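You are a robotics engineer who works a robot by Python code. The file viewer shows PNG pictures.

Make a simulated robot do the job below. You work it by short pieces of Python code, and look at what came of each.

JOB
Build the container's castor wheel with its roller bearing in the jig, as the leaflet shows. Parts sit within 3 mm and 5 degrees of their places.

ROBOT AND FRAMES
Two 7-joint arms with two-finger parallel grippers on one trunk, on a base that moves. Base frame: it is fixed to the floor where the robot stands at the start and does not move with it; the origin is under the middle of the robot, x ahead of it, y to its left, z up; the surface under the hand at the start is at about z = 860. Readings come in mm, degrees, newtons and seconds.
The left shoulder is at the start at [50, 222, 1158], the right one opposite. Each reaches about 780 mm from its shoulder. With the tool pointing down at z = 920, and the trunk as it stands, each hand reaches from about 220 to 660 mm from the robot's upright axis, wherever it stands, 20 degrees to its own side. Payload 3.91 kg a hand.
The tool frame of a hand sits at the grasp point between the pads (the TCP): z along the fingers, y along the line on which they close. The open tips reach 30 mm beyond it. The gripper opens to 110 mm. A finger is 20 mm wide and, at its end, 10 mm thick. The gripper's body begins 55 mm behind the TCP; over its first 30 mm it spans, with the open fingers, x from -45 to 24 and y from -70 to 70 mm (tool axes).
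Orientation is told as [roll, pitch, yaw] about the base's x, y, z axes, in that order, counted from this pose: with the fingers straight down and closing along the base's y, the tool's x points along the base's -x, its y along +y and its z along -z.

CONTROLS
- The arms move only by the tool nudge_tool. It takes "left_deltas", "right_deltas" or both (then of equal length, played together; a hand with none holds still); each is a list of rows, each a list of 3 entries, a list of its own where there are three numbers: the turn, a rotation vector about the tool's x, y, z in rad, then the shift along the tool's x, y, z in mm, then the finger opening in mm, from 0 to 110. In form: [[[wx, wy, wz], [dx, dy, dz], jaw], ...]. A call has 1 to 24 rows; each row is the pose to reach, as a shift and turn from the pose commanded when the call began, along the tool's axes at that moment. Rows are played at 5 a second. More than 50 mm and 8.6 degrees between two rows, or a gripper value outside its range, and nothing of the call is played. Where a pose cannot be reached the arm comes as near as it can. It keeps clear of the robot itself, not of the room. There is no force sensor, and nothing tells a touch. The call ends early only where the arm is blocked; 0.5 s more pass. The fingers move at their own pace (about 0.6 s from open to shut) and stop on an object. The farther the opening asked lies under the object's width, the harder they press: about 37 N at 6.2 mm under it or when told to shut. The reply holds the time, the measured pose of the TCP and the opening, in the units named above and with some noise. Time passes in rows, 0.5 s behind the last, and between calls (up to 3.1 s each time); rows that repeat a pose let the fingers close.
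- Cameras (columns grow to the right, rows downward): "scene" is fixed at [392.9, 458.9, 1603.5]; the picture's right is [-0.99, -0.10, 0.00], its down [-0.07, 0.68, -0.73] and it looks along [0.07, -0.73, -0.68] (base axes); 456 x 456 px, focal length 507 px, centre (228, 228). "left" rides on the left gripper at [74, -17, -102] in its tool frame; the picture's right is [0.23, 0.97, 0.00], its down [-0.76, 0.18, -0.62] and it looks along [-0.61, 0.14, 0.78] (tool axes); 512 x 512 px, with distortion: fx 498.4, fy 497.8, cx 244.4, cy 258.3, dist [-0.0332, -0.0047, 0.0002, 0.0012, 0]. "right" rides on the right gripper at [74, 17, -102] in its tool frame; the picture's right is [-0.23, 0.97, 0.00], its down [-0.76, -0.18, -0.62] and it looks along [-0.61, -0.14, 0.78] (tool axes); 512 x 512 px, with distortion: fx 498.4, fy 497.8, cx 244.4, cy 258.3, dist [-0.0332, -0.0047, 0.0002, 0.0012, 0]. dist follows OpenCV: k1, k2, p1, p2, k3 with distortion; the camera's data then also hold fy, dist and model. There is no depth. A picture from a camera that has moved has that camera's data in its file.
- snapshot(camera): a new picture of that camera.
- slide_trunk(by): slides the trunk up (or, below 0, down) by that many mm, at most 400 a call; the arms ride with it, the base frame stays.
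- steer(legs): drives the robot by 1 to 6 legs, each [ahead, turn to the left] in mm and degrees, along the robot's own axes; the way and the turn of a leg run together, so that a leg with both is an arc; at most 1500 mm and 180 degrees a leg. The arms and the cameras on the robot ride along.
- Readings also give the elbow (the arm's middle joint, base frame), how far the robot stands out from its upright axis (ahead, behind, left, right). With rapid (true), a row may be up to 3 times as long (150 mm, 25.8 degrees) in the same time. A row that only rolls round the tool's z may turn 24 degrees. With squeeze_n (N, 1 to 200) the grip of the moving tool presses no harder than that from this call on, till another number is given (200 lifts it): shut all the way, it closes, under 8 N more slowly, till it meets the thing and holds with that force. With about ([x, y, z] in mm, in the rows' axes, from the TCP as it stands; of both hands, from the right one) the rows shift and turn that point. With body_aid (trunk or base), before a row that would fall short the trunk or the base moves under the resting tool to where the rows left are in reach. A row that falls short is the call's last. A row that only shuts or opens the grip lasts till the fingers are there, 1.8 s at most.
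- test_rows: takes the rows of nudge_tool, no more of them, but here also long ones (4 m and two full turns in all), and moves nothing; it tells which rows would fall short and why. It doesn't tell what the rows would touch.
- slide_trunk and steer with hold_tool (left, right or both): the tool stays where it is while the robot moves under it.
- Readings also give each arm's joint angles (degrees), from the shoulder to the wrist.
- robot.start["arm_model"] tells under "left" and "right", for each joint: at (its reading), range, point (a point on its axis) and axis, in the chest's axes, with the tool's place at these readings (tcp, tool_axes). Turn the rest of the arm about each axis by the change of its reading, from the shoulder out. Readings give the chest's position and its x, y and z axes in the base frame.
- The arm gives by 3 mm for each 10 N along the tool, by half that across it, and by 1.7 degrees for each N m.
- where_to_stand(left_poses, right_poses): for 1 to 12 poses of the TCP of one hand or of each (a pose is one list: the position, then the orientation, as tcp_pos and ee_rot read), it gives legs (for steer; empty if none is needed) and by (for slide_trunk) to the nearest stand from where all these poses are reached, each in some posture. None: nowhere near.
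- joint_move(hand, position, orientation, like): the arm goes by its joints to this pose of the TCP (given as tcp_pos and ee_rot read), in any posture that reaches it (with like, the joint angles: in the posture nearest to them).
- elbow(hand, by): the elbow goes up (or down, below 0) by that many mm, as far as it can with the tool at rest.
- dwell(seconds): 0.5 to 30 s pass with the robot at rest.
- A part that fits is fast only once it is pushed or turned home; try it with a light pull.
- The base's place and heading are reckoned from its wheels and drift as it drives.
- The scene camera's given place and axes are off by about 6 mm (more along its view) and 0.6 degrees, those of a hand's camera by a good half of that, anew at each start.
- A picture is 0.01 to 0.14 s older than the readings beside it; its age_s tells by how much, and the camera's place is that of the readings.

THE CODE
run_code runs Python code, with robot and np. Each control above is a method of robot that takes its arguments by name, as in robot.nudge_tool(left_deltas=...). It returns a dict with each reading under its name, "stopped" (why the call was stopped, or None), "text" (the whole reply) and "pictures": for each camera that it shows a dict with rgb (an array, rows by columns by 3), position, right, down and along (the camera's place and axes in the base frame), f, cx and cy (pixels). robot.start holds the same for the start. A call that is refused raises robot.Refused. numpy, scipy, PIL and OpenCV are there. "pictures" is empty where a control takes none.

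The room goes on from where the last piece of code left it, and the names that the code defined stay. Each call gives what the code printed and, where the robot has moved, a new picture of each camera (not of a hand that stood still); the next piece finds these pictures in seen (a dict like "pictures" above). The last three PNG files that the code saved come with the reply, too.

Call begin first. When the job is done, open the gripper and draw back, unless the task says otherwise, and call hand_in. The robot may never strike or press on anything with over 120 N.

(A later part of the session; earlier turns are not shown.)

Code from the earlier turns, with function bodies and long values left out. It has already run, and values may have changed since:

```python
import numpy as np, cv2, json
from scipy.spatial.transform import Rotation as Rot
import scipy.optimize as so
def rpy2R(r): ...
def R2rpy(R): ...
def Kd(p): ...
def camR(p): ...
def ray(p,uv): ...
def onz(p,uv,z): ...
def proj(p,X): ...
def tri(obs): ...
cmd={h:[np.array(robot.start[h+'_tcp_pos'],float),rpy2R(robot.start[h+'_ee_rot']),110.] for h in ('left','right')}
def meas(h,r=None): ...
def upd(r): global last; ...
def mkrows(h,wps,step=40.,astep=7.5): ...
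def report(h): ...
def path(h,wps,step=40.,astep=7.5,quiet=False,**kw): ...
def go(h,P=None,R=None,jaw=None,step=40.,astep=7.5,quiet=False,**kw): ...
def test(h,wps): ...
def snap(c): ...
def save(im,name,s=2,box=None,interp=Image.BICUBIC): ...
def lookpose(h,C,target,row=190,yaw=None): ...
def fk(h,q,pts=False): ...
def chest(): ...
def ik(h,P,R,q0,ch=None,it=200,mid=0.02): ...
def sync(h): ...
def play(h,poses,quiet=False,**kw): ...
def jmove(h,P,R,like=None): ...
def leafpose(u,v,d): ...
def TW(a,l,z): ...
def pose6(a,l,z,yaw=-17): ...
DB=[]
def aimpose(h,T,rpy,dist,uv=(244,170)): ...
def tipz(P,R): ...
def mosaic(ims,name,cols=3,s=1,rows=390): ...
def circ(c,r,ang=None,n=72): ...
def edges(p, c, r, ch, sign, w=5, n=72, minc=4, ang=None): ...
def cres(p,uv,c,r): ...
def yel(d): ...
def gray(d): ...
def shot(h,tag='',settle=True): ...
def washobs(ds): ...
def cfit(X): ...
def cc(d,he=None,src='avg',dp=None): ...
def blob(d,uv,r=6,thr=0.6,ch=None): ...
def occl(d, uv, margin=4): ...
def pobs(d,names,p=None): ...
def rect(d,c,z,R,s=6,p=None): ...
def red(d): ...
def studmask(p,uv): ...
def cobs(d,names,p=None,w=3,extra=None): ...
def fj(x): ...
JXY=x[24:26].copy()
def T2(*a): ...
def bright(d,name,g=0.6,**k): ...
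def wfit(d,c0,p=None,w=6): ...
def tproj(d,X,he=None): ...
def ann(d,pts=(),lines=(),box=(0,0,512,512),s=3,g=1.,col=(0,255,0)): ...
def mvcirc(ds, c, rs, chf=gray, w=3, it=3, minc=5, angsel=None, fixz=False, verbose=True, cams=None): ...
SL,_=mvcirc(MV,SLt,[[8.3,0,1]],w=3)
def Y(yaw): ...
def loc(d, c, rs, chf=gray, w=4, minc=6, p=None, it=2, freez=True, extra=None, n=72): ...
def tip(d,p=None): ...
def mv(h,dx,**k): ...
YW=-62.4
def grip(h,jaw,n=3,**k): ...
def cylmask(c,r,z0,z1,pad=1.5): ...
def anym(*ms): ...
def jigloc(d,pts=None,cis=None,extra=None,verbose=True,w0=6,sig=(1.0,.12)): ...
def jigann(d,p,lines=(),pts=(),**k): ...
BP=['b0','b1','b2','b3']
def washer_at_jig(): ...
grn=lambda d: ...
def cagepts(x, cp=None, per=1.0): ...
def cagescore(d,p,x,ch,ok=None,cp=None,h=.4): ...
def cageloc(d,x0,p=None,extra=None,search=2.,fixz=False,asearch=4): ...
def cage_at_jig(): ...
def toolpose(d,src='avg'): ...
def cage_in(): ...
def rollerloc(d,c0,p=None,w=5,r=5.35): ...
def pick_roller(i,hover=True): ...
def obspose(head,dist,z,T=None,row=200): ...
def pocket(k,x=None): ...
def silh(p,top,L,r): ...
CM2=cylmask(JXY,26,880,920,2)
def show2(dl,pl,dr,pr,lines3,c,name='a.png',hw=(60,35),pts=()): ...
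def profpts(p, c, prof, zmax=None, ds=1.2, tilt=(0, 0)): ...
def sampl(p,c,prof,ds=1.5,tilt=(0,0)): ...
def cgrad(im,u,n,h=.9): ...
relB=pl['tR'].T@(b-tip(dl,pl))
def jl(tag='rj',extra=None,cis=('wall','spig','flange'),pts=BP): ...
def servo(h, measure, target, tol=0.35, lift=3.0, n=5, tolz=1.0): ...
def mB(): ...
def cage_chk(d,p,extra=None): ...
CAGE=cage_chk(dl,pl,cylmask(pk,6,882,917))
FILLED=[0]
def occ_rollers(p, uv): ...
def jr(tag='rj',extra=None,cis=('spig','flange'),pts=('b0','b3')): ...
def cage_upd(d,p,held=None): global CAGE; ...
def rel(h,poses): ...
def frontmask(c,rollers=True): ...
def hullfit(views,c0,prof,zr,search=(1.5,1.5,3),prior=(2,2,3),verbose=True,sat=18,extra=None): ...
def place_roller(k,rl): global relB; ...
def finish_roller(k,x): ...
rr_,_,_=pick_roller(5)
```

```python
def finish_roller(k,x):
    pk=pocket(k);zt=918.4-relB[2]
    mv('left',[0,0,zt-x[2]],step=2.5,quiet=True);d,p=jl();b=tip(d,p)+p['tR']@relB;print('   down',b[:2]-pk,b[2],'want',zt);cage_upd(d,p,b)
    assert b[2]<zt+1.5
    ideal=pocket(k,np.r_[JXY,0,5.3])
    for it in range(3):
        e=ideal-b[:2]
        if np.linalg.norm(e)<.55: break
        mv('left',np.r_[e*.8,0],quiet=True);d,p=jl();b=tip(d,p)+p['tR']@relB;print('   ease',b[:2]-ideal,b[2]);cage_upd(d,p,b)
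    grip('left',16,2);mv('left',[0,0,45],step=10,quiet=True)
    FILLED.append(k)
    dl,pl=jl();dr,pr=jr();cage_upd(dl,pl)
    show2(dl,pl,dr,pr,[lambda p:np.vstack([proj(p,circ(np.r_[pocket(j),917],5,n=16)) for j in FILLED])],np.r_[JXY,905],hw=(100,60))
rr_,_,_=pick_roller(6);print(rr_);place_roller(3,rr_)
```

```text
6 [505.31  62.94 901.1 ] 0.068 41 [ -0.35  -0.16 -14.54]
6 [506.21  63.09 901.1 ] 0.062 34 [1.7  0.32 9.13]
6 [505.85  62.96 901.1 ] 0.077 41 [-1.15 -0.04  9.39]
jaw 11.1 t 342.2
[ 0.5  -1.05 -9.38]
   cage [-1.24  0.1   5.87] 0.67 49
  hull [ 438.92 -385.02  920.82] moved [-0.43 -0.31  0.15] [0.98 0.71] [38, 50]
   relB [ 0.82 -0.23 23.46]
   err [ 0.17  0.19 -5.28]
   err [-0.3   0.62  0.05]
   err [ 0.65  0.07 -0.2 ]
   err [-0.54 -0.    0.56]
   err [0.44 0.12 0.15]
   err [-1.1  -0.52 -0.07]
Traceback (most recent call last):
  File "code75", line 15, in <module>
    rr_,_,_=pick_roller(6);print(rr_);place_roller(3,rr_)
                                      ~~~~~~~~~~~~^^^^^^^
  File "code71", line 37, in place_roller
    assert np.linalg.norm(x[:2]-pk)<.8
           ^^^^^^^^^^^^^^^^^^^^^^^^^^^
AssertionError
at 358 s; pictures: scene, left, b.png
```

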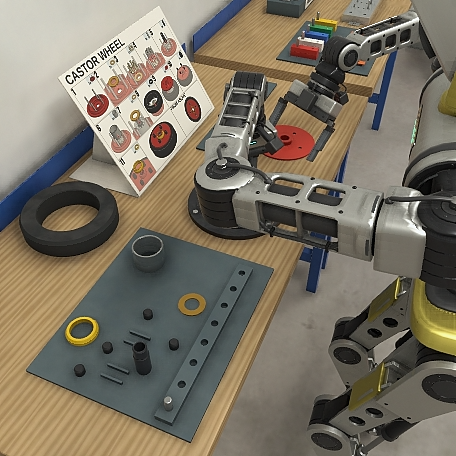

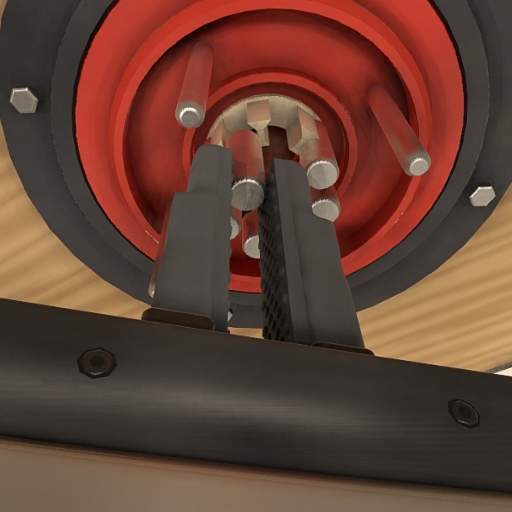

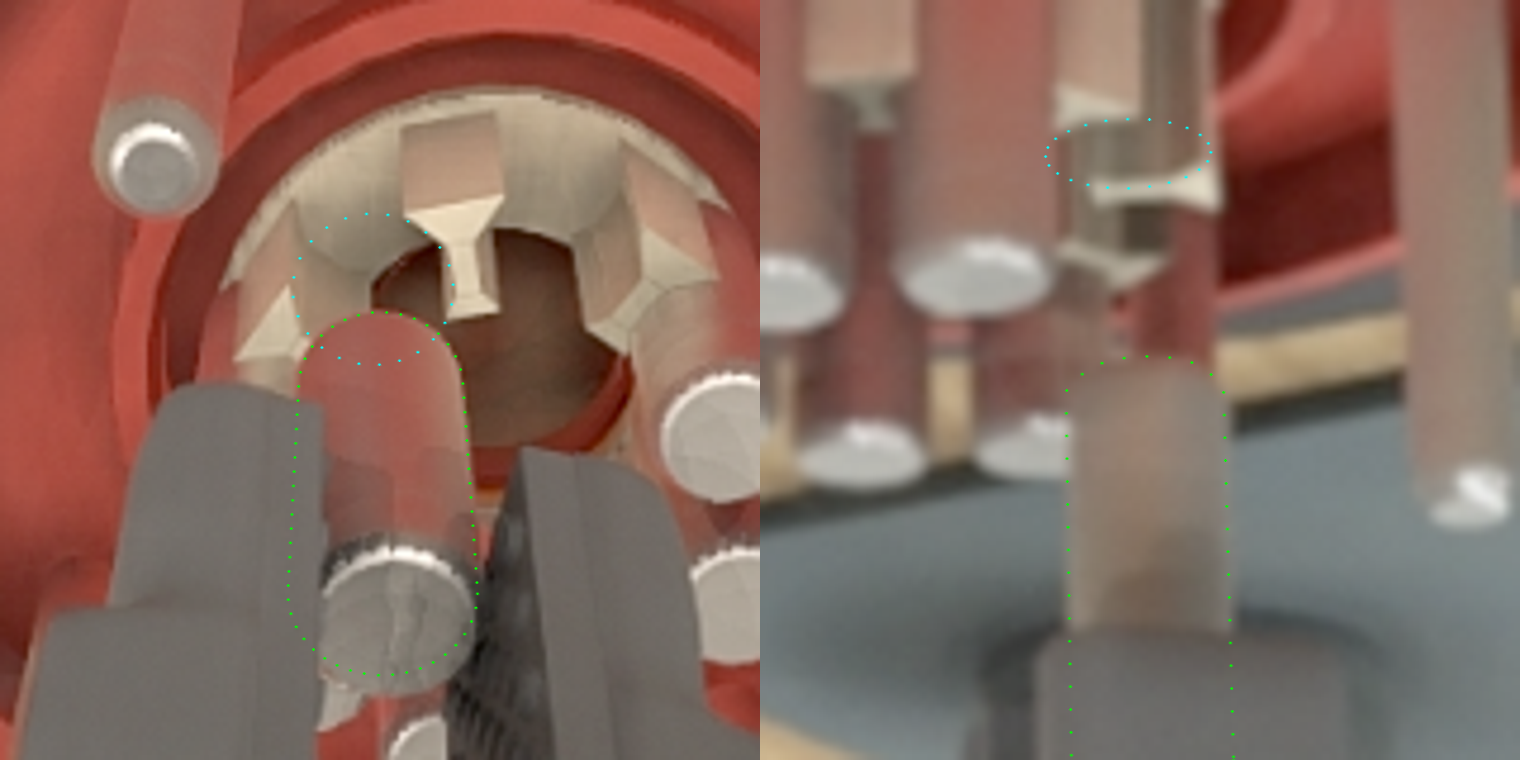

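```python
def servo(h,measure,target,tol=.45,lift=3.,n=9,tolz=1.):
    for i in range(n+1):
        x=measure();e=np.array(target)-x;print('   err',e)
        ne=np.linalg.norm(e[:2])
        if(ne<tol+(.12 if i>3 else 0) and abs(e[2])<tolz) or i==n: return x
        P=cmd[h][0]+e*[0,0,1 if abs(e[2])>1 else .5];P[:2]=cmd[h][0][:2]+(e[:2]*(.55 if ne<1.3 else 1-.585/ne))
        path(h,[(np.r_[P[:2],max(P[2]+lift,min(cmd[h][0][2],P[2]+8))],None,None,8),(P,None,None,3)],quiet=True)
x=servo('left',mB,np.r_[pocket(3),904.6])
assert np.linalg.norm(x[:2]-pocket(3))<.7
finish_roller(3,x)
```

```text
err [-1.03 -0.47 -0.06]
   err [-0.55 -0.41  0.24]
   err [ 0.29  0.62 -0.2 ]
   err [ 0.25 -0.47 -0.09]
   err [ 0.23 -0.15  0.11]
   down [-0.55  0.01] 894.989267935686 want 894.9353633477414
   cage [-1.35  0.3   5.41] 0.4 18
   ease [-0.75  0.02] 894.9533625857042
   cage [-1.85  0.13  4.3 ] 0.36 19
   ease [-0.01  0.1 ] 894.9211912212226
   cage [-0.49  0.62  5.59] 0.4 19
jaw 16.0 t 367.6
   cage [-0.63  0.34  4.68] 0.53 44
at 370 s; pictures: scene, left, a.png
```

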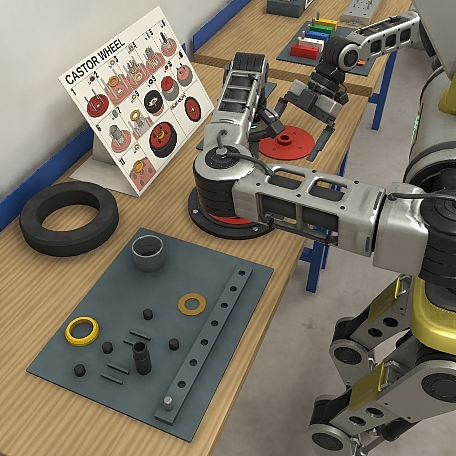

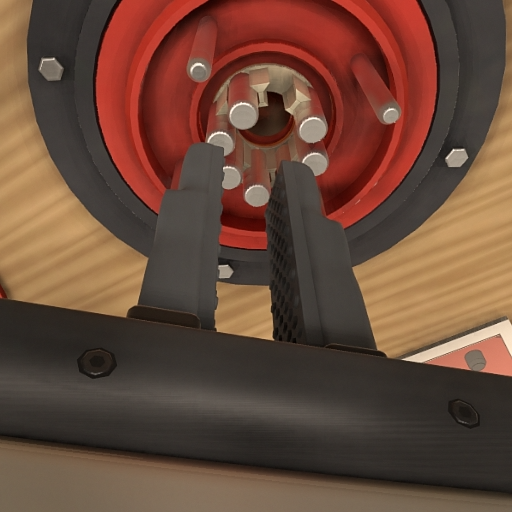

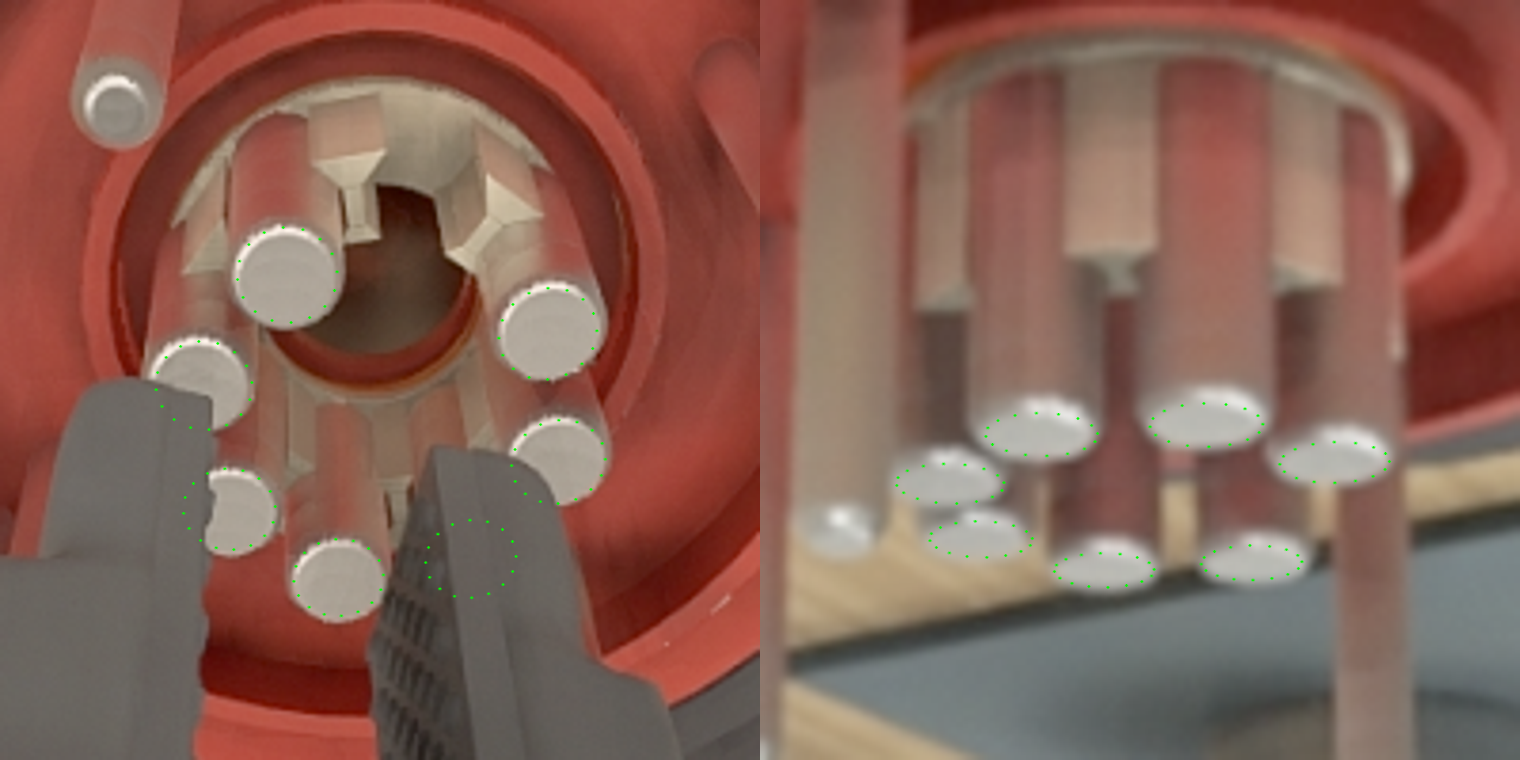

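```python
def topview(yaw=YW,dist=235,z=905,jaw=90,pitch=24):
    P,R=aimpose('left',np.r_[JXY,z],[0,pitch,yaw],dist,(244,120));print(P,tipz(P,R))
    go('left',np.r_[cmd['left'][0][:2],max(cmd['left'][0][2],1010)],quiet=True);go('left',P,R,jaw,quiet=True)
    d=shot('left','top');return d
d=topview();p=jigloc(d,pts=BP,cis=['wall','spig','flange'],extra=CM2);cage_upd(d,p)
for k in FILLED:
    c,e,n=rollerloc(d,np.r_[pocket(k),916.6],p,w=3,r=5.2);print(k,c[:2]-pocket(k),e,n)
u=proj(p,np.r_[JXY,905]).astype(int)
save(ann(d,[],[proj(p,cagepts(CAGE)[0][::2]),proj(p,circ(np.r_[pocket(2),902.4],6.35,n=24))],box=(u[0]-80,max(0,u[1]-80),u[0]+80,u[1]+80),s=6),'a.png',1)
```

```text
[ 470.57 -421.92 1015.73] 984.2573578475599
STOPPED None
t: 371.4
left_tcp_pos: [462.4, -412.3, 1013.5]
left_ee_rot: [-0.1, 16.8, -62.5]
left_gripper_width: 90.0
left_joint angles: [89.2, -23.5, -85.2, 37.6, 89.6, -108.9, 14.2]
left_elbow: [397.1, -187.6, 1187.5]
left hand out of reach, approached as far as the arm can: row 4 (row 4: joint 2 at its end (1 is at the shoulder); short by 15.0 mm and 7.0 degrees)
right_tcp_pos: [343.3, -494.4, 986.2]
right_ee_rot: [-8.9, -34.3, 58.0]
right_gripper_width: 109.9
right_joint angles: [56.4, 88.2, -67.1, 136.3, 88.1, -48.6, -24.3]
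right_elbow: [12.9, -715.6, 1177.7]
left joints allow a turn about the tool's z of: [180.0, -150.0]
trunk travel left (down, up): [-428.0, 54.0]
robot x, y, heading: [69.9, -188.4, -14.7]
stands out: [523.0, 293.0, 293.0, 582.0]
chest position: [71.1, -187.5, 1187.6]
chest axes: [[0.9669, -0.2553, 0.0], [0.2553, 0.9669, 0.0003], [-0.0001, -0.0002, 1.0]]
left pos [ 462.4 -412.3 1013.5] rot [ -0.1  16.8 -62.5] jaw 90.0 | err [-8.17  9.62 -2.23] [-6.43 -3.25 -0.06] t 371.4
Traceback (most recent call last):
  File "code77", line 4, in topview
    go('left',np.r_[cmd['left'][0][:2],max(cmd['left'][0][2],1010)],quiet=True);go('left',P,R,jaw,quiet=True)
                                                                                ~~^^^^^^^^^^^^^^^^^^^^^^^^^^^
  File "code3", line 43, in go
    def go(h,P=None,R=None,jaw=None,step=40.,astep=7.5,quiet=False,**kw): return path(h,[(P,R,jaw)],step,astep,quiet,**kw)
                                                                                 ~~~~^^^^^^^^^^^^^^^^^^^^^^^^^^^^^^^^^^^^^
  File "code3", line 42, in path
    def path(h,wps,step=40.,astep=7.5,quiet=False,**kw): return play(h,mkrows(h,wps,step,astep),quiet,**kw)
                                                                ~~~~^^^^^^^^^^^^^^^^^^^^^^^^^^^^^^^^^^^^^^^
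  File "code7", line 13, in play
    raise RuntimeError('stopped')
RuntimeError: stopped
at 371 s; pictures: scene, left
```

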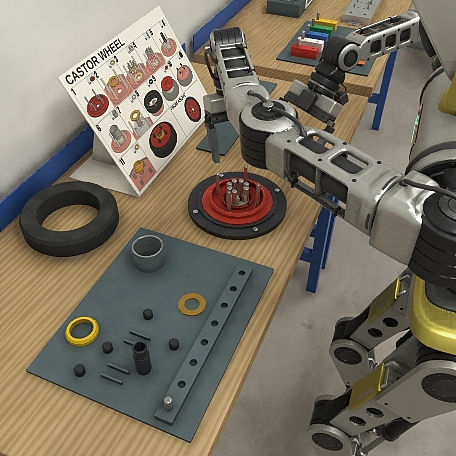

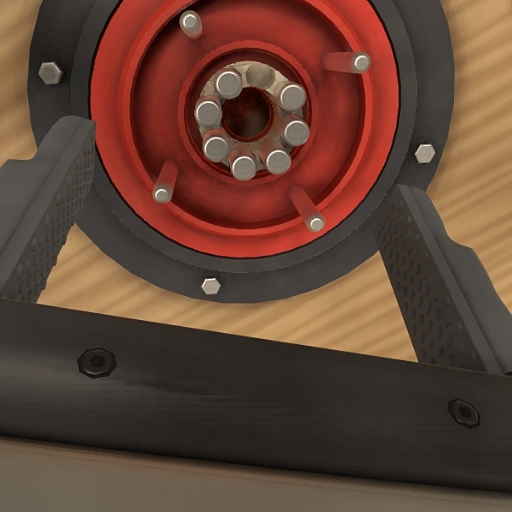

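```python
d=shot('left','top');p=jigloc(d,pts=BP,cis=['wall','spig','flange'],extra=CM2);cage_upd(d,p)
def rollers_fit(d,p):
    L=[]
    for k in FILLED:
        c,e,n=loc(d,np.r_[pocket(k),916.6],[[5.25,0,-1]],gray,w=3,minc=5,p=p,freez=False,n=40);print('  ',k,c[:2]-pocket(k),e,n);L.append(c[:2])
    s=so.least_squares(lambda x:np.concatenate([pocket(k,np.r_[x[:2],0,x[2]])-c for k,c in zip(FILLED,L)]),CAGE[[0,1,3]]);print('by rollers',s.x[:2]-JXY,s.x[2],np.abs(s.fun).max());return s.x
xr=rollers_fit(d,p)
u=proj(p,np.r_[JXY,905]).astype(int)
save(ann(d,[],[proj(p,cagepts(CAGE)[0][::2]),proj(p,circ(np.r_[pocket(2),902.4],6.35,n=24))],box=(u[0]-80,max(0,u[1]-80),u[0]+80,u[1]+80),s=6),'a.png',1)
```

```text
jig dp [-0.51  0.4  -0.62 -0.03 -0.04  0.02] {'b0': [-0.1, -0.2], 'b2': [0.2, -0.1], 'b3': [0.1, 0.1]} {'wall': (59, 0.08), 'spig': (61, 0.03), 'flange': (58, 0.04)}
   cage [-0.46  0.26  4.84] 0.41 77
   0 [ 0.06 -0.07] 0.067 41
   7 [0.97 0.04] 0.051 41
   6 [ 0.49 -0.38] 0.042 41
   1 [0.12 0.41] 0.067 40
   5 [ 0.4  -0.84] 0.206 40
   4 [-0.28 -0.31] 0.115 40
   3 [ 0.19 -0.33] 0.029 39
by rollers [-0.38  0.11] 5.279182171419861 0.6568312688835363
at 372 s; pictures: scene, a.png
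```

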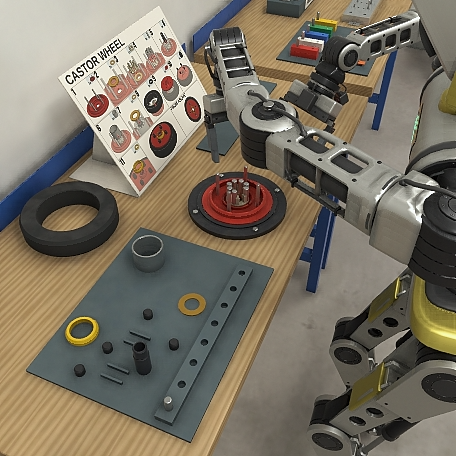

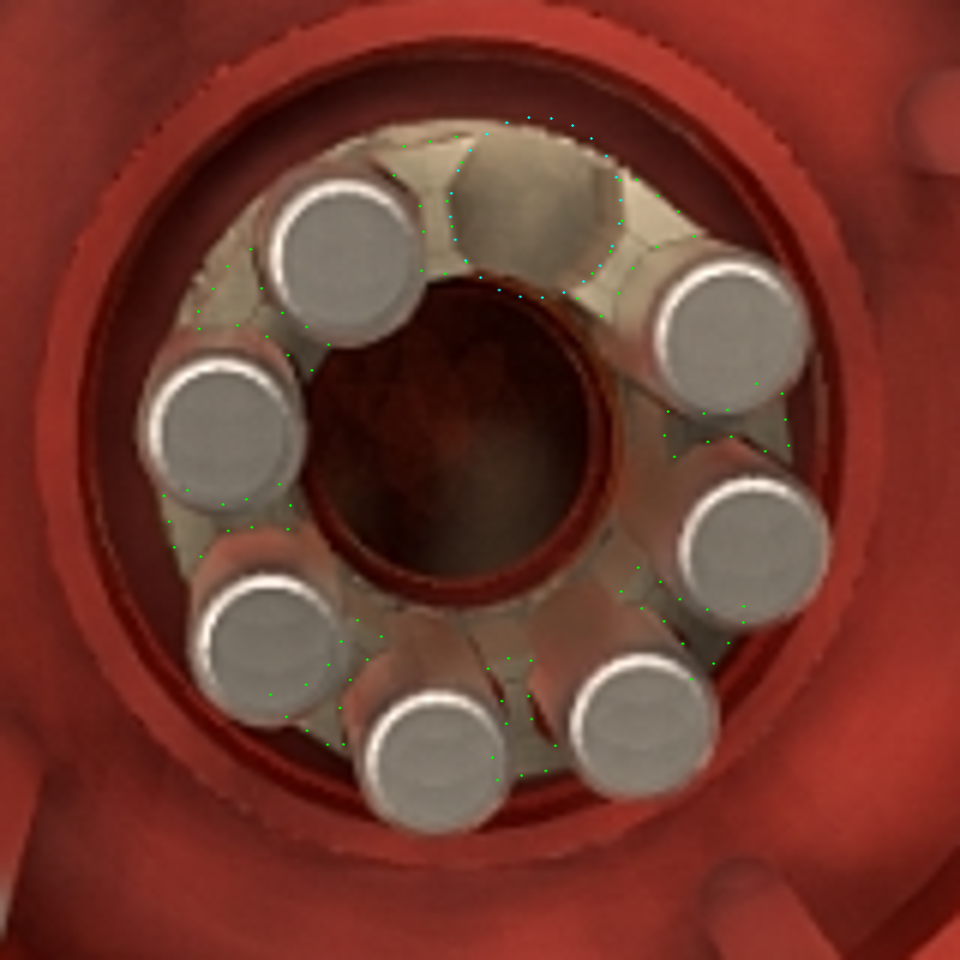

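```python
CAGE=np.r_[JXY+[-.5,.28],902.4,4.85]
go('left',np.r_[JXY+[0,30],1010],Y(YW),quiet=True)
def cage_upd(d,p,held=None):
    global CAGE
    ex=occ_rollers if held is None else anym(occ_rollers,cylmask(held,6,held[2],held[2]+34))
    x,s_,n=cageloc(d,CAGE,p=p,search=1,asearch=2,extra=ex,fixz=True);print('   cage',np.r_[x[:2]-JXY,x[3]],s_,n)
    if s_>.6 and n>60: CAGE=x
    return x
rr_,_,_=pick_roller(7);print(rr_);place_roller(2,rr_)
```

```text
7 [518.63 102.99 901.1 ] 0.072 41 [  1.38  -1.36 -15.33]
7 [519.19 102.67 901.1 ] 0.126 41 [ 1.18 -0.55  9.28]
7 [518.98 101.86 901.1 ] 0.097 41 [-0.89 -0.72  9.13]
jaw 10.7 t 381.3
[-0.21 -1.12 -9.13]
   cage [-0.71  0.36  4.39] 0.43 27
  hull [ 447.66 -372.03  922.16] moved [-0.5  -0.24  1.02] [0.97 0.75] [36, 47]
   relB [ 0.5  -0.25 22.85]
   err [-0.23  1.31 -4.2 ]
   err [-0.34  0.03 -0.  ]
   down [0.08 0.62] 895.3483612009917 want 895.5477755947601
code51:21: RuntimeWarning: Mean of empty slice.
  return v.mean() if ok is None else v[ok].mean()
   cage [-1.5  -0.72  2.85] nan 0
   ease [-0.07 -0.02] 895.2941823838174
   cage [-1.5  -0.72  2.85] nan 0
jaw 16.1 t 395.6
   cage [-0.63  0.49  5.23] 0.24 31
at 397 s; pictures: scene, left, b.png, a.png
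```

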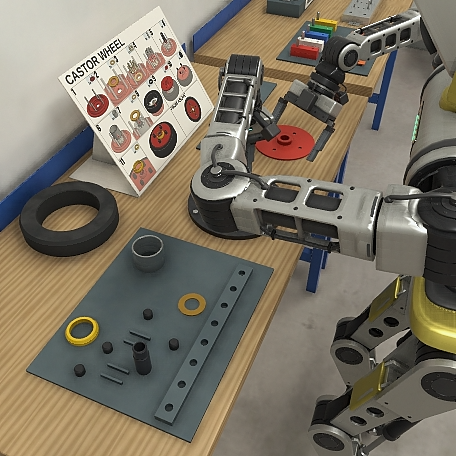

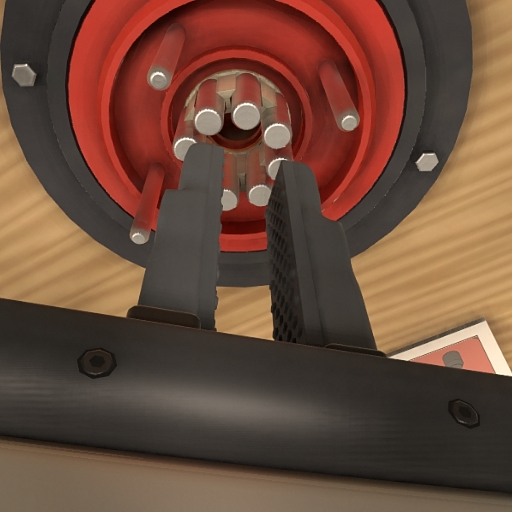

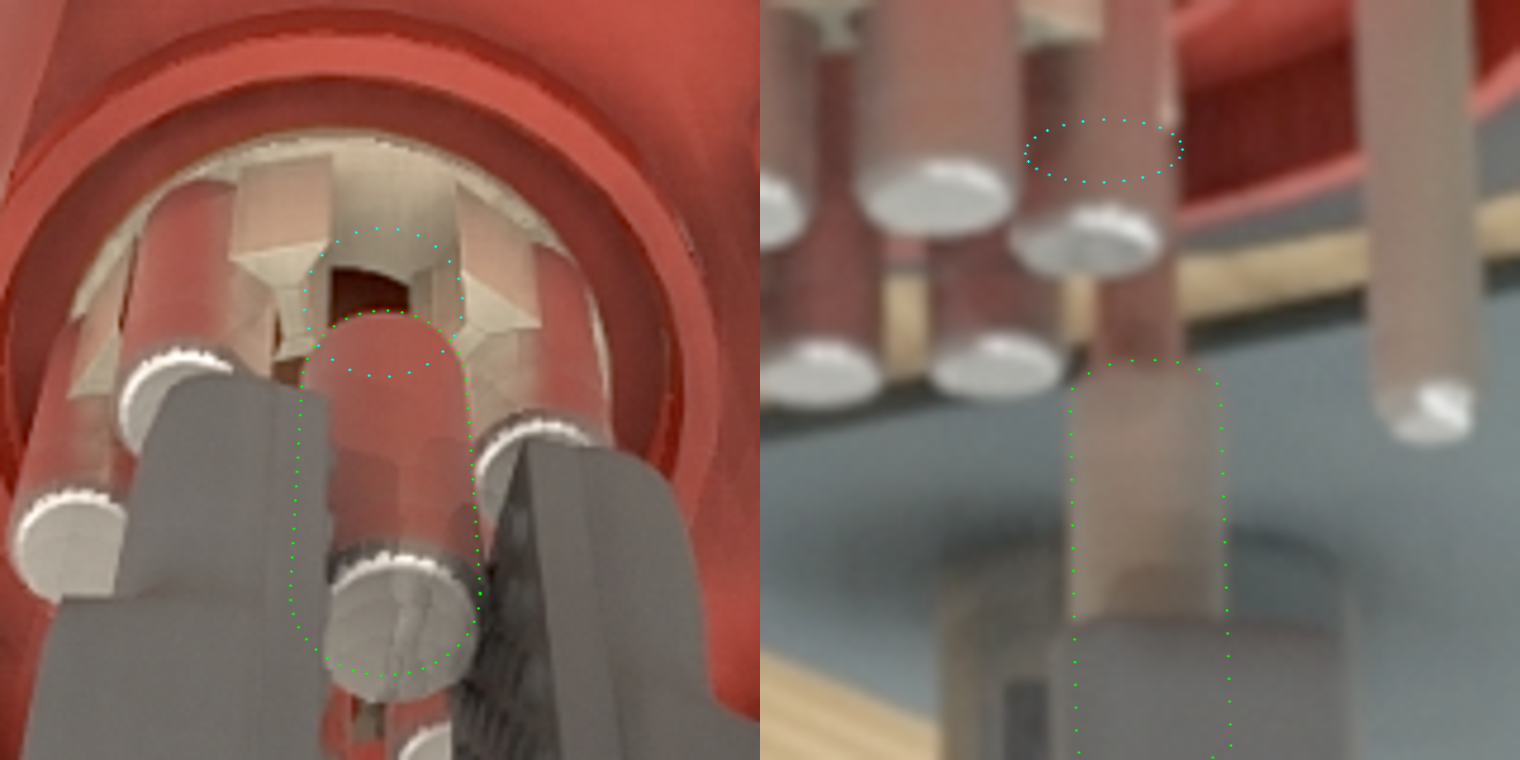

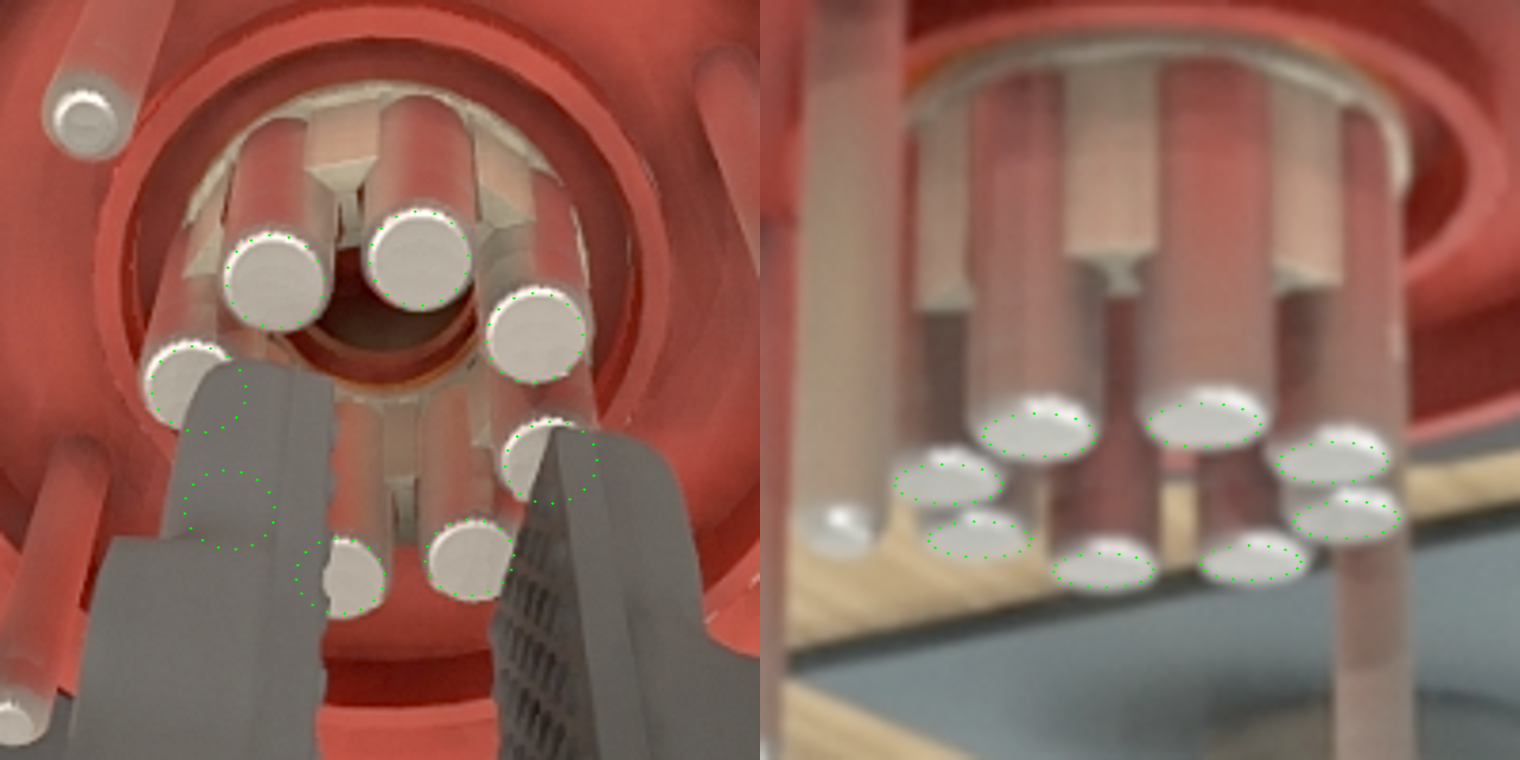

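```python
path('left',[(np.r_[cmd['left'][0][:2],1020],None),(np.r_[SL[:2],1020],Y(YW),40),(np.r_[SL[:2],985],None,None,12)],step=35)
d=shot('left','sl');p=cc(d)
SP=[(10.5,0),(11.5,1),(11.5,6),(12,6),(13,7.5),(13,46),(11.5,47.5),(11.5,65),(10.5,66.2)]
def prof_lines(p,c,prof): return [proj(p,circ(np.array(c)+[0,0,dz],r,n=40)) for r,dz in prof]
S0_=np.r_[SL[:2],866.3]
ims=[]
for dd in(d,DB[21],DB[22]):
    pp=cc(dd);u=proj(pp,S0_+[0,0,35]).astype(int);b=(u[0]-45,max(u[1]-75,0));b=b+(b[0]+90,b[1]+150)
    ims.append(ann(dd,[],prof_lines(pp,S0_,[SP[i] for i in(0,4,5,7,8)]),box=b,s=5.6,g=.5))
save(np.hstack(ims),'a.png',1)
```

```text
left pos [569.6  40.3 985.7] rot [  0.1   0.  -62.2] jaw 40.1 | err [-2.57  3.48  0.7 ] [ 0.05 -0.09  0.2 ] t 401.2
at 402 s; pictures: scene, left, a.png
```

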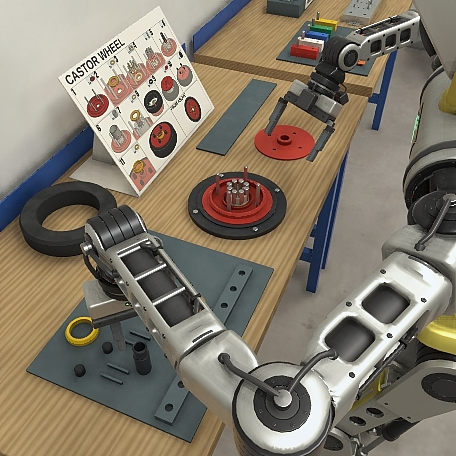

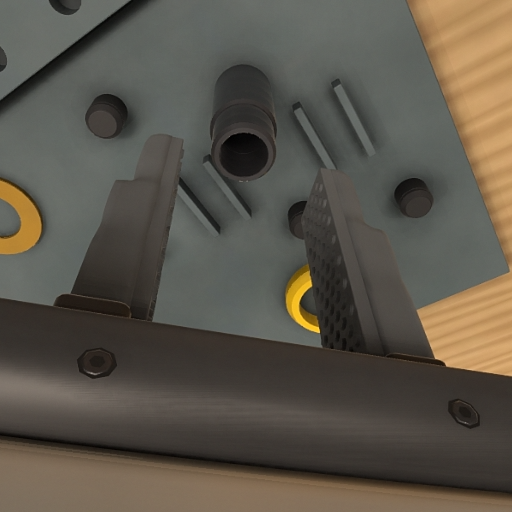

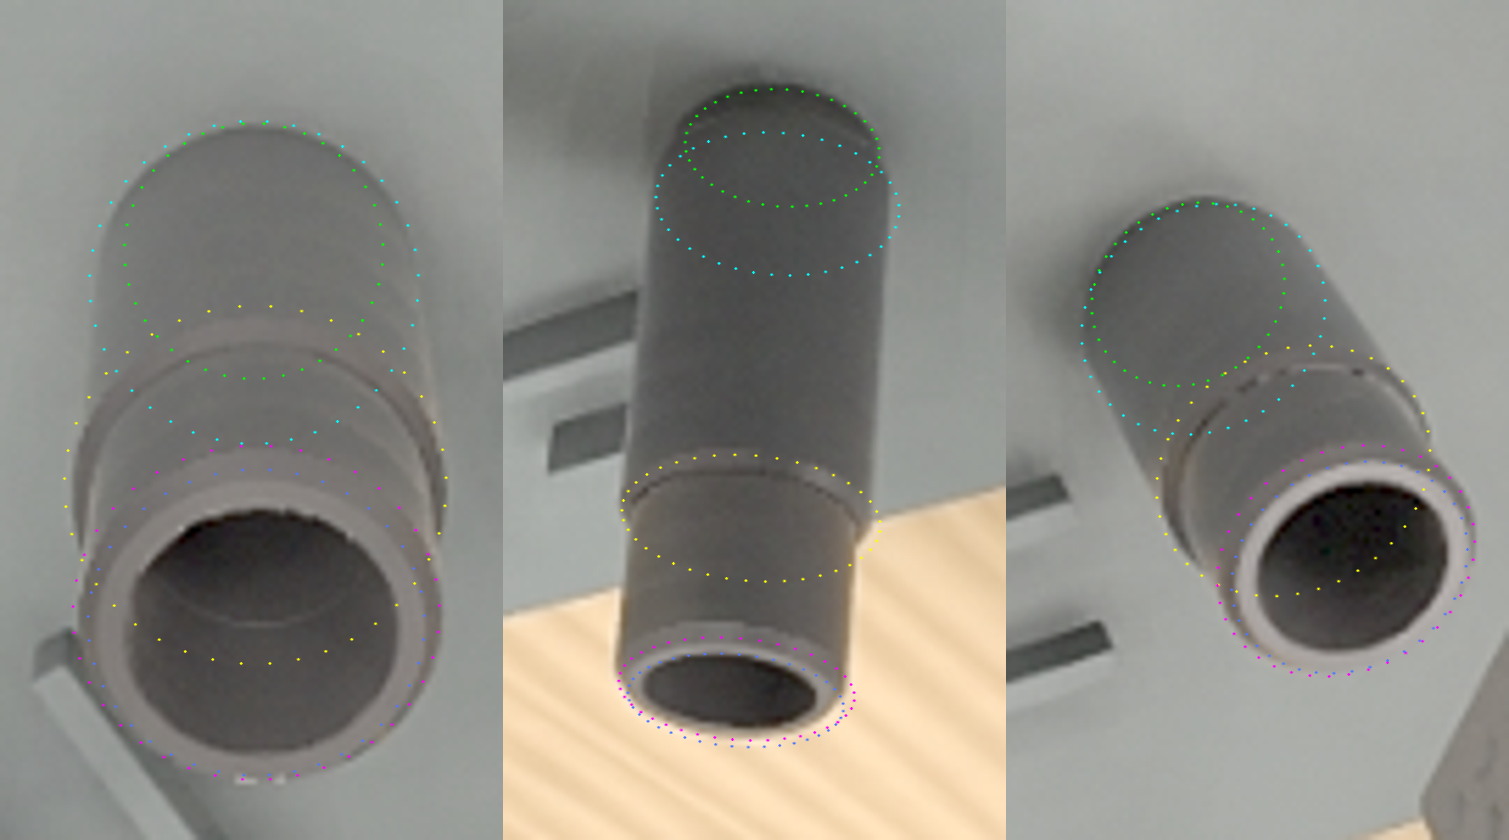

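```python
def refit_cmd(h,n0):
    ds=[d for d in DB[n0:] if d['h']==h];c0=np.mean([d['cP'] for d in ds],0)
    def f(x):
        G=Rot.from_rotvec(np.radians(x[3:])).as_matrix();out=[]
        for d in ds:
            Pf,Rf=toolpose(d,'fk');P=G@(d['cP']-c0)+c0+x[:3];R=G@d['cR']
            out+=[(P-(d['P']+Pf)/2)/.7,np.degrees(Rot.from_matrix(R@d['R'].T).as_rotvec())/.2,np.degrees(Rot.from_matrix(R@Rf.T).as_rotvec())/.2]
        return np.concatenate(out)
    x=so.least_squares(f,np.zeros(6),loss='soft_l1').x;G=Rot.from_rotvec(np.radians(x[3:])).as_matrix();print('refit',len(ds),x)
    for d in ds: d['cP']=G@(d['cP']-c0)+c0+x[:3];d['cR']=G@d['cR'];d.pop('avg',None)
    cmd[h][0]=G@(cmd[h][0]-c0)+c0+x[:3];cmd[h][1]=G@cmd[h][1]
nsync=[d['n'] for d in DB if d['tag']=='top'][0];refit_cmd('left',nsync)
go('left',np.r_[SL[:2],975],Y(YW),36,step=8)
def sleeve_top(d,c0,p=None):
    return loc(d,c0,[[8.5,0,1]],lambda d:255*(gray(d)/255)**.5,w=6,minc=3,p=p,freez=False,n=48)
d=shot('left','sl');c,e,n=sleeve_top(d,np.r_[SL[:2],932]);print(c,e,n,c-tip(d))
save(ann(d,[],[proj(cc(d),circ(c,8.5,n=40))],box=(170,50,320,230),s=5,g=.5),'a.png',1)
```

```text
refit 12 [-0.91  2.09  1.4   0.04  0.02  0.14]
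left pos [572.   37.5 974. ] rot [  0.    0.  -62.3] jaw 36.2 | err [-0.17  0.68 -1.  ] [-0.   0.   0.1] t 402.5
[572.46  37.43 932.  ] 0.055 49 [  0.41   0.11 -12.08]
at 403 s; pictures: scene, left, a.png
```

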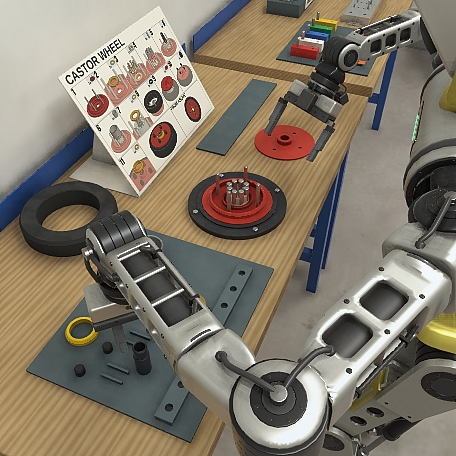

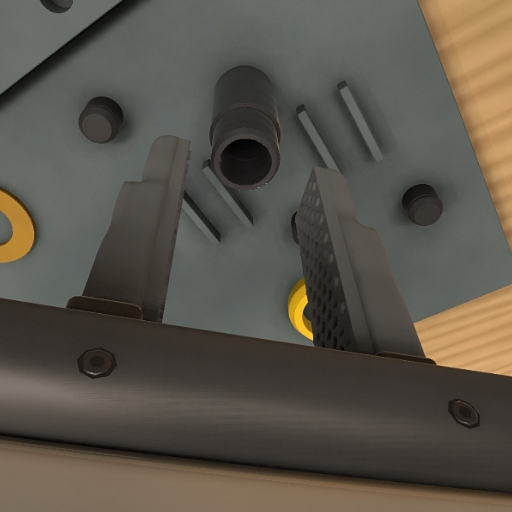

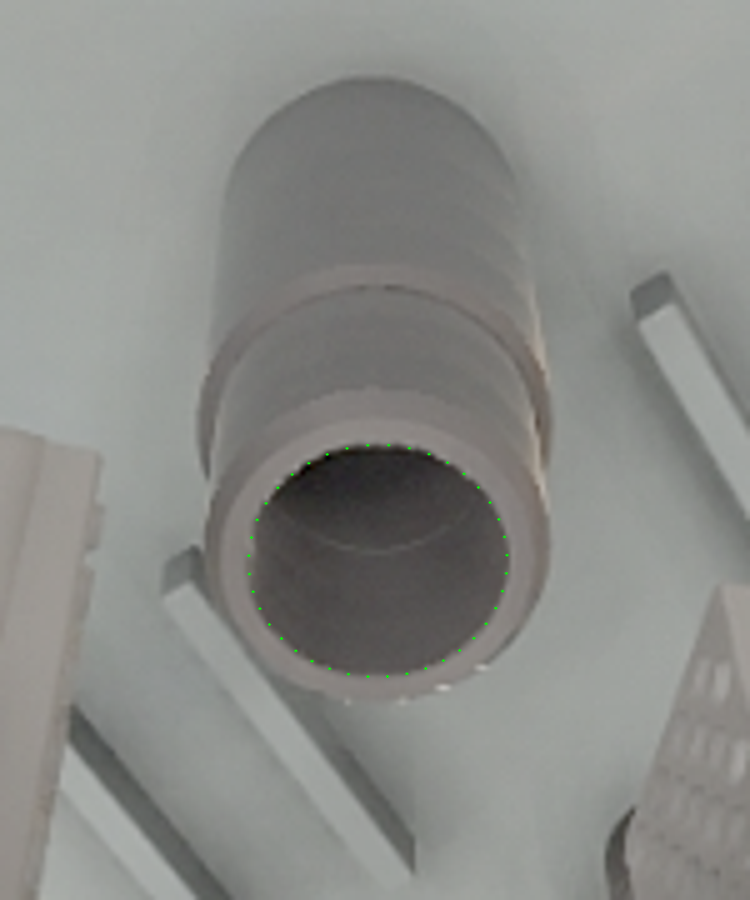

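```python
mv('left',c-tip(d)-[0,0,16],step=7,quiet=True)
def mS():
    d=shot('left','sl');c,e,n=sleeve_top(d,np.r_[572.4,37.3,932]);assert n>25;return tip(d)-c
x=servo('left',mS,[0,0,-16],tol=.5,n=4)
assert np.linalg.norm(x[:2])<1.2
grip('left',0,squeeze_n=25)
path('left',[(cmd['left'][0]+[0,0,10],None,None,5),(np.r_[cmd['left'][0][:2],1035],None,None,20)],quiet=True)
d=shot('left','sl');c,e,n=sleeve_top(d,tip(d)+[0,0,16]);print(e,n,cc(d)['tR'].T@(c-tip(d)))
```

```text
err [ 0.53  1.06 -0.74]
   err [ 0.13 -0.01  0.15]
jaw 22.3 t 407.3
0.062 28 [ -0.28   0.26 -16.  ]
at 410 s; pictures: scene, left
```

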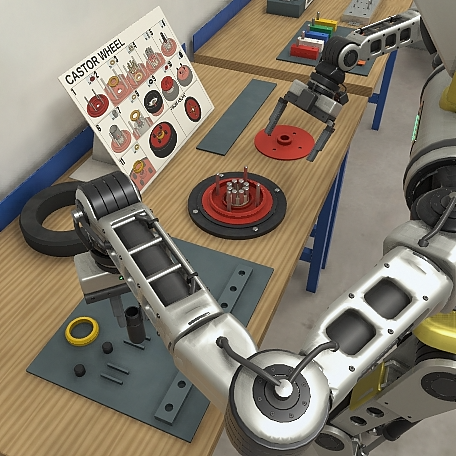

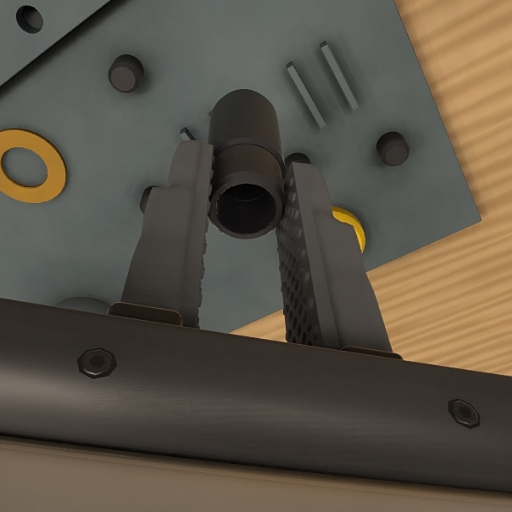

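```python
path('left',[(np.r_[JXY,1035],None),(np.r_[JXY,1005],None,None,8)],step=30)
dl=shot('left','sj');t=tip(dl);SM=anym(CM2,cylmask(t,13,t[2]-50,t[2]+16))
pl=jigloc(dl,pts=BP,cis=['wall','spig','flange'],extra=SM);dr,pr=jr(extra=SM)
b0=tip(dl,pl)-[0,0,49.7]
SP=[(10.3,0),(11.3,1.2),(11.3,5.5),(12.75,7),(12.75,45)]
b=hullfit([(dl,pl),(dr,pr)],b0,SP,(0,36),search=(1.5,1.5,2),extra=frontmask(b0,False));print(b[:2]-JXY,pl['tR'].T@(b-tip(dl,pl)))
show2(dl,pl,dr,pr,[lambda p:sampl(p,b,SP,3)[0]],b+[0,0,15],hw=(90,60))
```

```text
left pos [ 460.1 -393.4 1004.7] rot [  0.1   0.1 -62.2] jaw 22.2 | err [ 1.19 -1.69 -0.3 ] [ 0.14 -0.04  0.2 ] t 413.8
  jig dp [-0.6  -0.13 -0.27  0.04  0.01  0.05] {'b0': [-0.2, 0.3], 'b2': [0.3, 0.3]} {'wall': (41, 0.09), 'spig': (32, 0.05), 'flange': (34, 0.04)}
  hull [ 458.7  -392.42  924.95] moved [-0.2  -0.03  0.09] [0.84 0.89] [99, 107]
[-0.22 -0.7 ] [-0.01 -0.24 49.61]
at 414 s; pictures: scene, left, a.png
```

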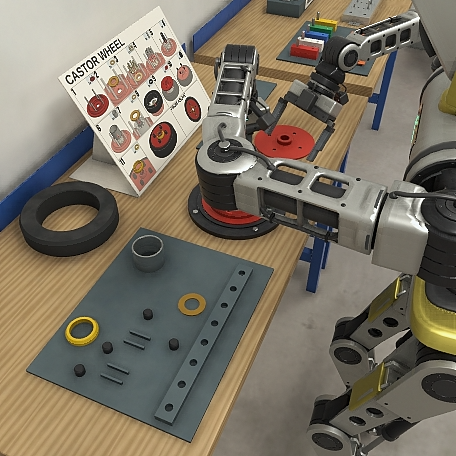

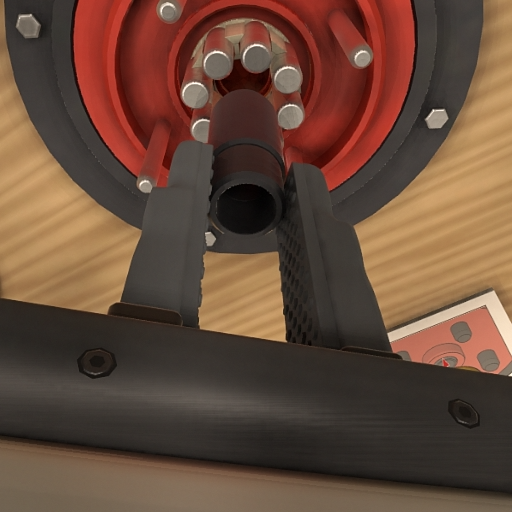

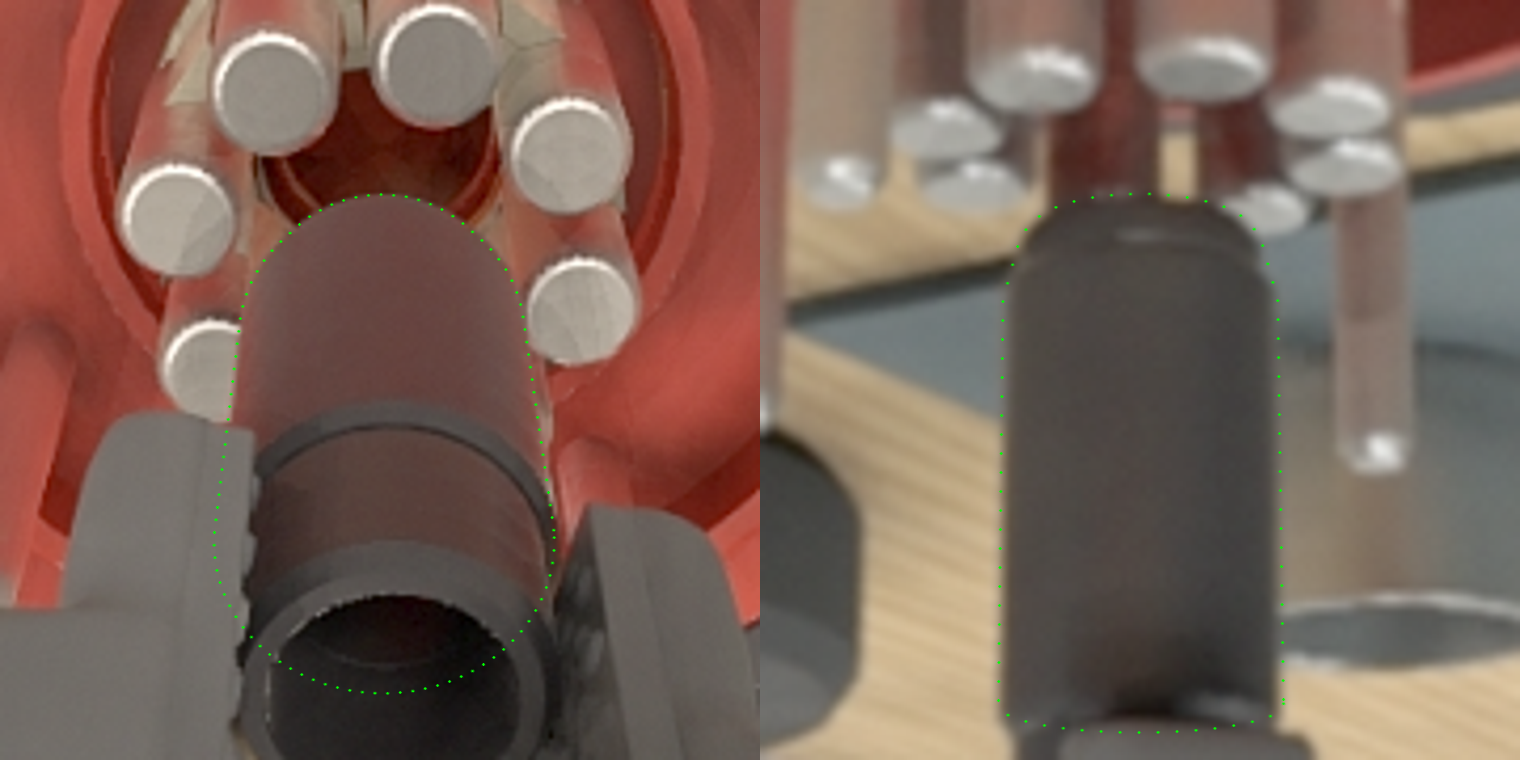

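```python
relB=pl['tR'].T@(b-tip(dl,pl))
def jl2(r=13,dz0=-50,dz1=16,cis=('wall','spig','flange'),base=None):
    d=shot('left','j');t=tip(d);p=jigloc(d,pts=BP,cis=list(cis),extra=anym(base or CM2,cylmask(t,r,t[2]+dz0,t[2]+dz1)),verbose=False);return d,p
def mB():
    d,p=jl2();return tip(d,p)+p['tR']@relB
def descend(h,meas_fn,xy,zs,gain=.5,lagmax=2.2,step=3,chk=None,off0=None):
    x=meas_fn();off0=cmd[h][0][2]-x[2] if off0 is None else off0
    for z in zs:
        e=np.array(xy)-x[:2];e=e*gain if np.linalg.norm(e)>.35 else e*0
        go(h,np.r_[cmd[h][0][:2]+e,z+off0],step=step,quiet=True);x=meas_fn();lag=x[2]-z
        print('  z',round(z,1),'at',round(x[2],2),'lag',round(lag,2),'xy',x[:2]-xy,chk() if chk else '')
        if lag>lagmax: print('  held up');break
    return x,off0
def slip():
    d=DB[-1];c,e,n=sleeve_top(d,tip(d)+[0,0,16]);return cc(d)['tR'].T@(c-tip(d))
x=servo('left',mB,np.r_[JXY+[-.3,.15],919.5])
x,off0=descend('left',mB,JXY+[-.2,.1],[915,911,906,900,893,887,883,880,877,874.5],chk=slip)
```

```text
err [-0.24  0.88 -5.61]
   err [ 0.68  0.11 -0.08]
   err [-0.29  0.05 -0.4 ]
  z 915 at 915.15 lag 0.15 xy [-0.37 -0.31] [ -0.33   0.31 -16.  ]
  z 911 at 910.61 lag -0.39 xy [-0.44 -0.44] [ -0.34   0.31 -16.  ]
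  z 906 at 906.32 lag 0.32 xy [-0.01  0.33] [ -0.33   0.31 -16.  ]
  z 900 at 900.33 lag 0.33 xy [0.14 0.32] [ -0.29   0.35 -16.  ]
  z 893 at 893.02 lag 0.02 xy [-0.07 -0.47] [ -0.35   0.29 -16.  ]
  z 887 at 887.08 lag 0.08 xy [0.08 0.16] [ -0.35   0.29 -16.  ]
  z 883 at 883.2 lag 0.2 xy [0.08 0.15] [ -0.36   0.29 -16.  ]
  z 880 at 880.33 lag 0.33 xy [-0.79  0.1 ] [ -0.38   0.27 -16.  ]
  z 877 at 876.99 lag -0.01 xy [0.19 0.06] [ -0.31   0.32 -16.  ]
  z 874.5 at 874.55 lag 0.05 xy [0.17 0.01] [ -0.39   0.27 -16.  ]
at 431 s; pictures: scene, left
```

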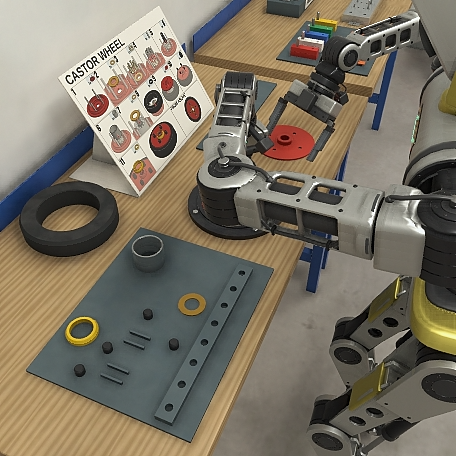

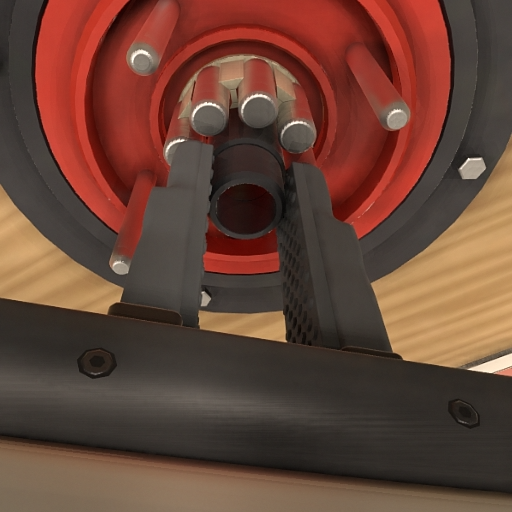

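```python
x,off0=descend('left',mB,JXY,[873,871.5,870,868.8],chk=slip,off0=off0,lagmax=1.6,gain=.3)
```

```text
z 873 at 873.1 lag 0.1 xy [ 0.11 -0.72] [ -0.39   0.29 -16.  ]
  z 871.5 at 871.65 lag 0.15 xy [-0.03  0.15] [ -0.39   0.29 -16.  ]
  z 870 at 871.26 lag 1.26 xy [-0.1  -0.18] [ -0.41   0.29 -16.  ]
  z 868.8 at 871.24 lag 2.44 xy [-0.07 -0.22] [ -0.4   0.3 -16. ]
  held up
at 435 s; pictures: scene, left
```

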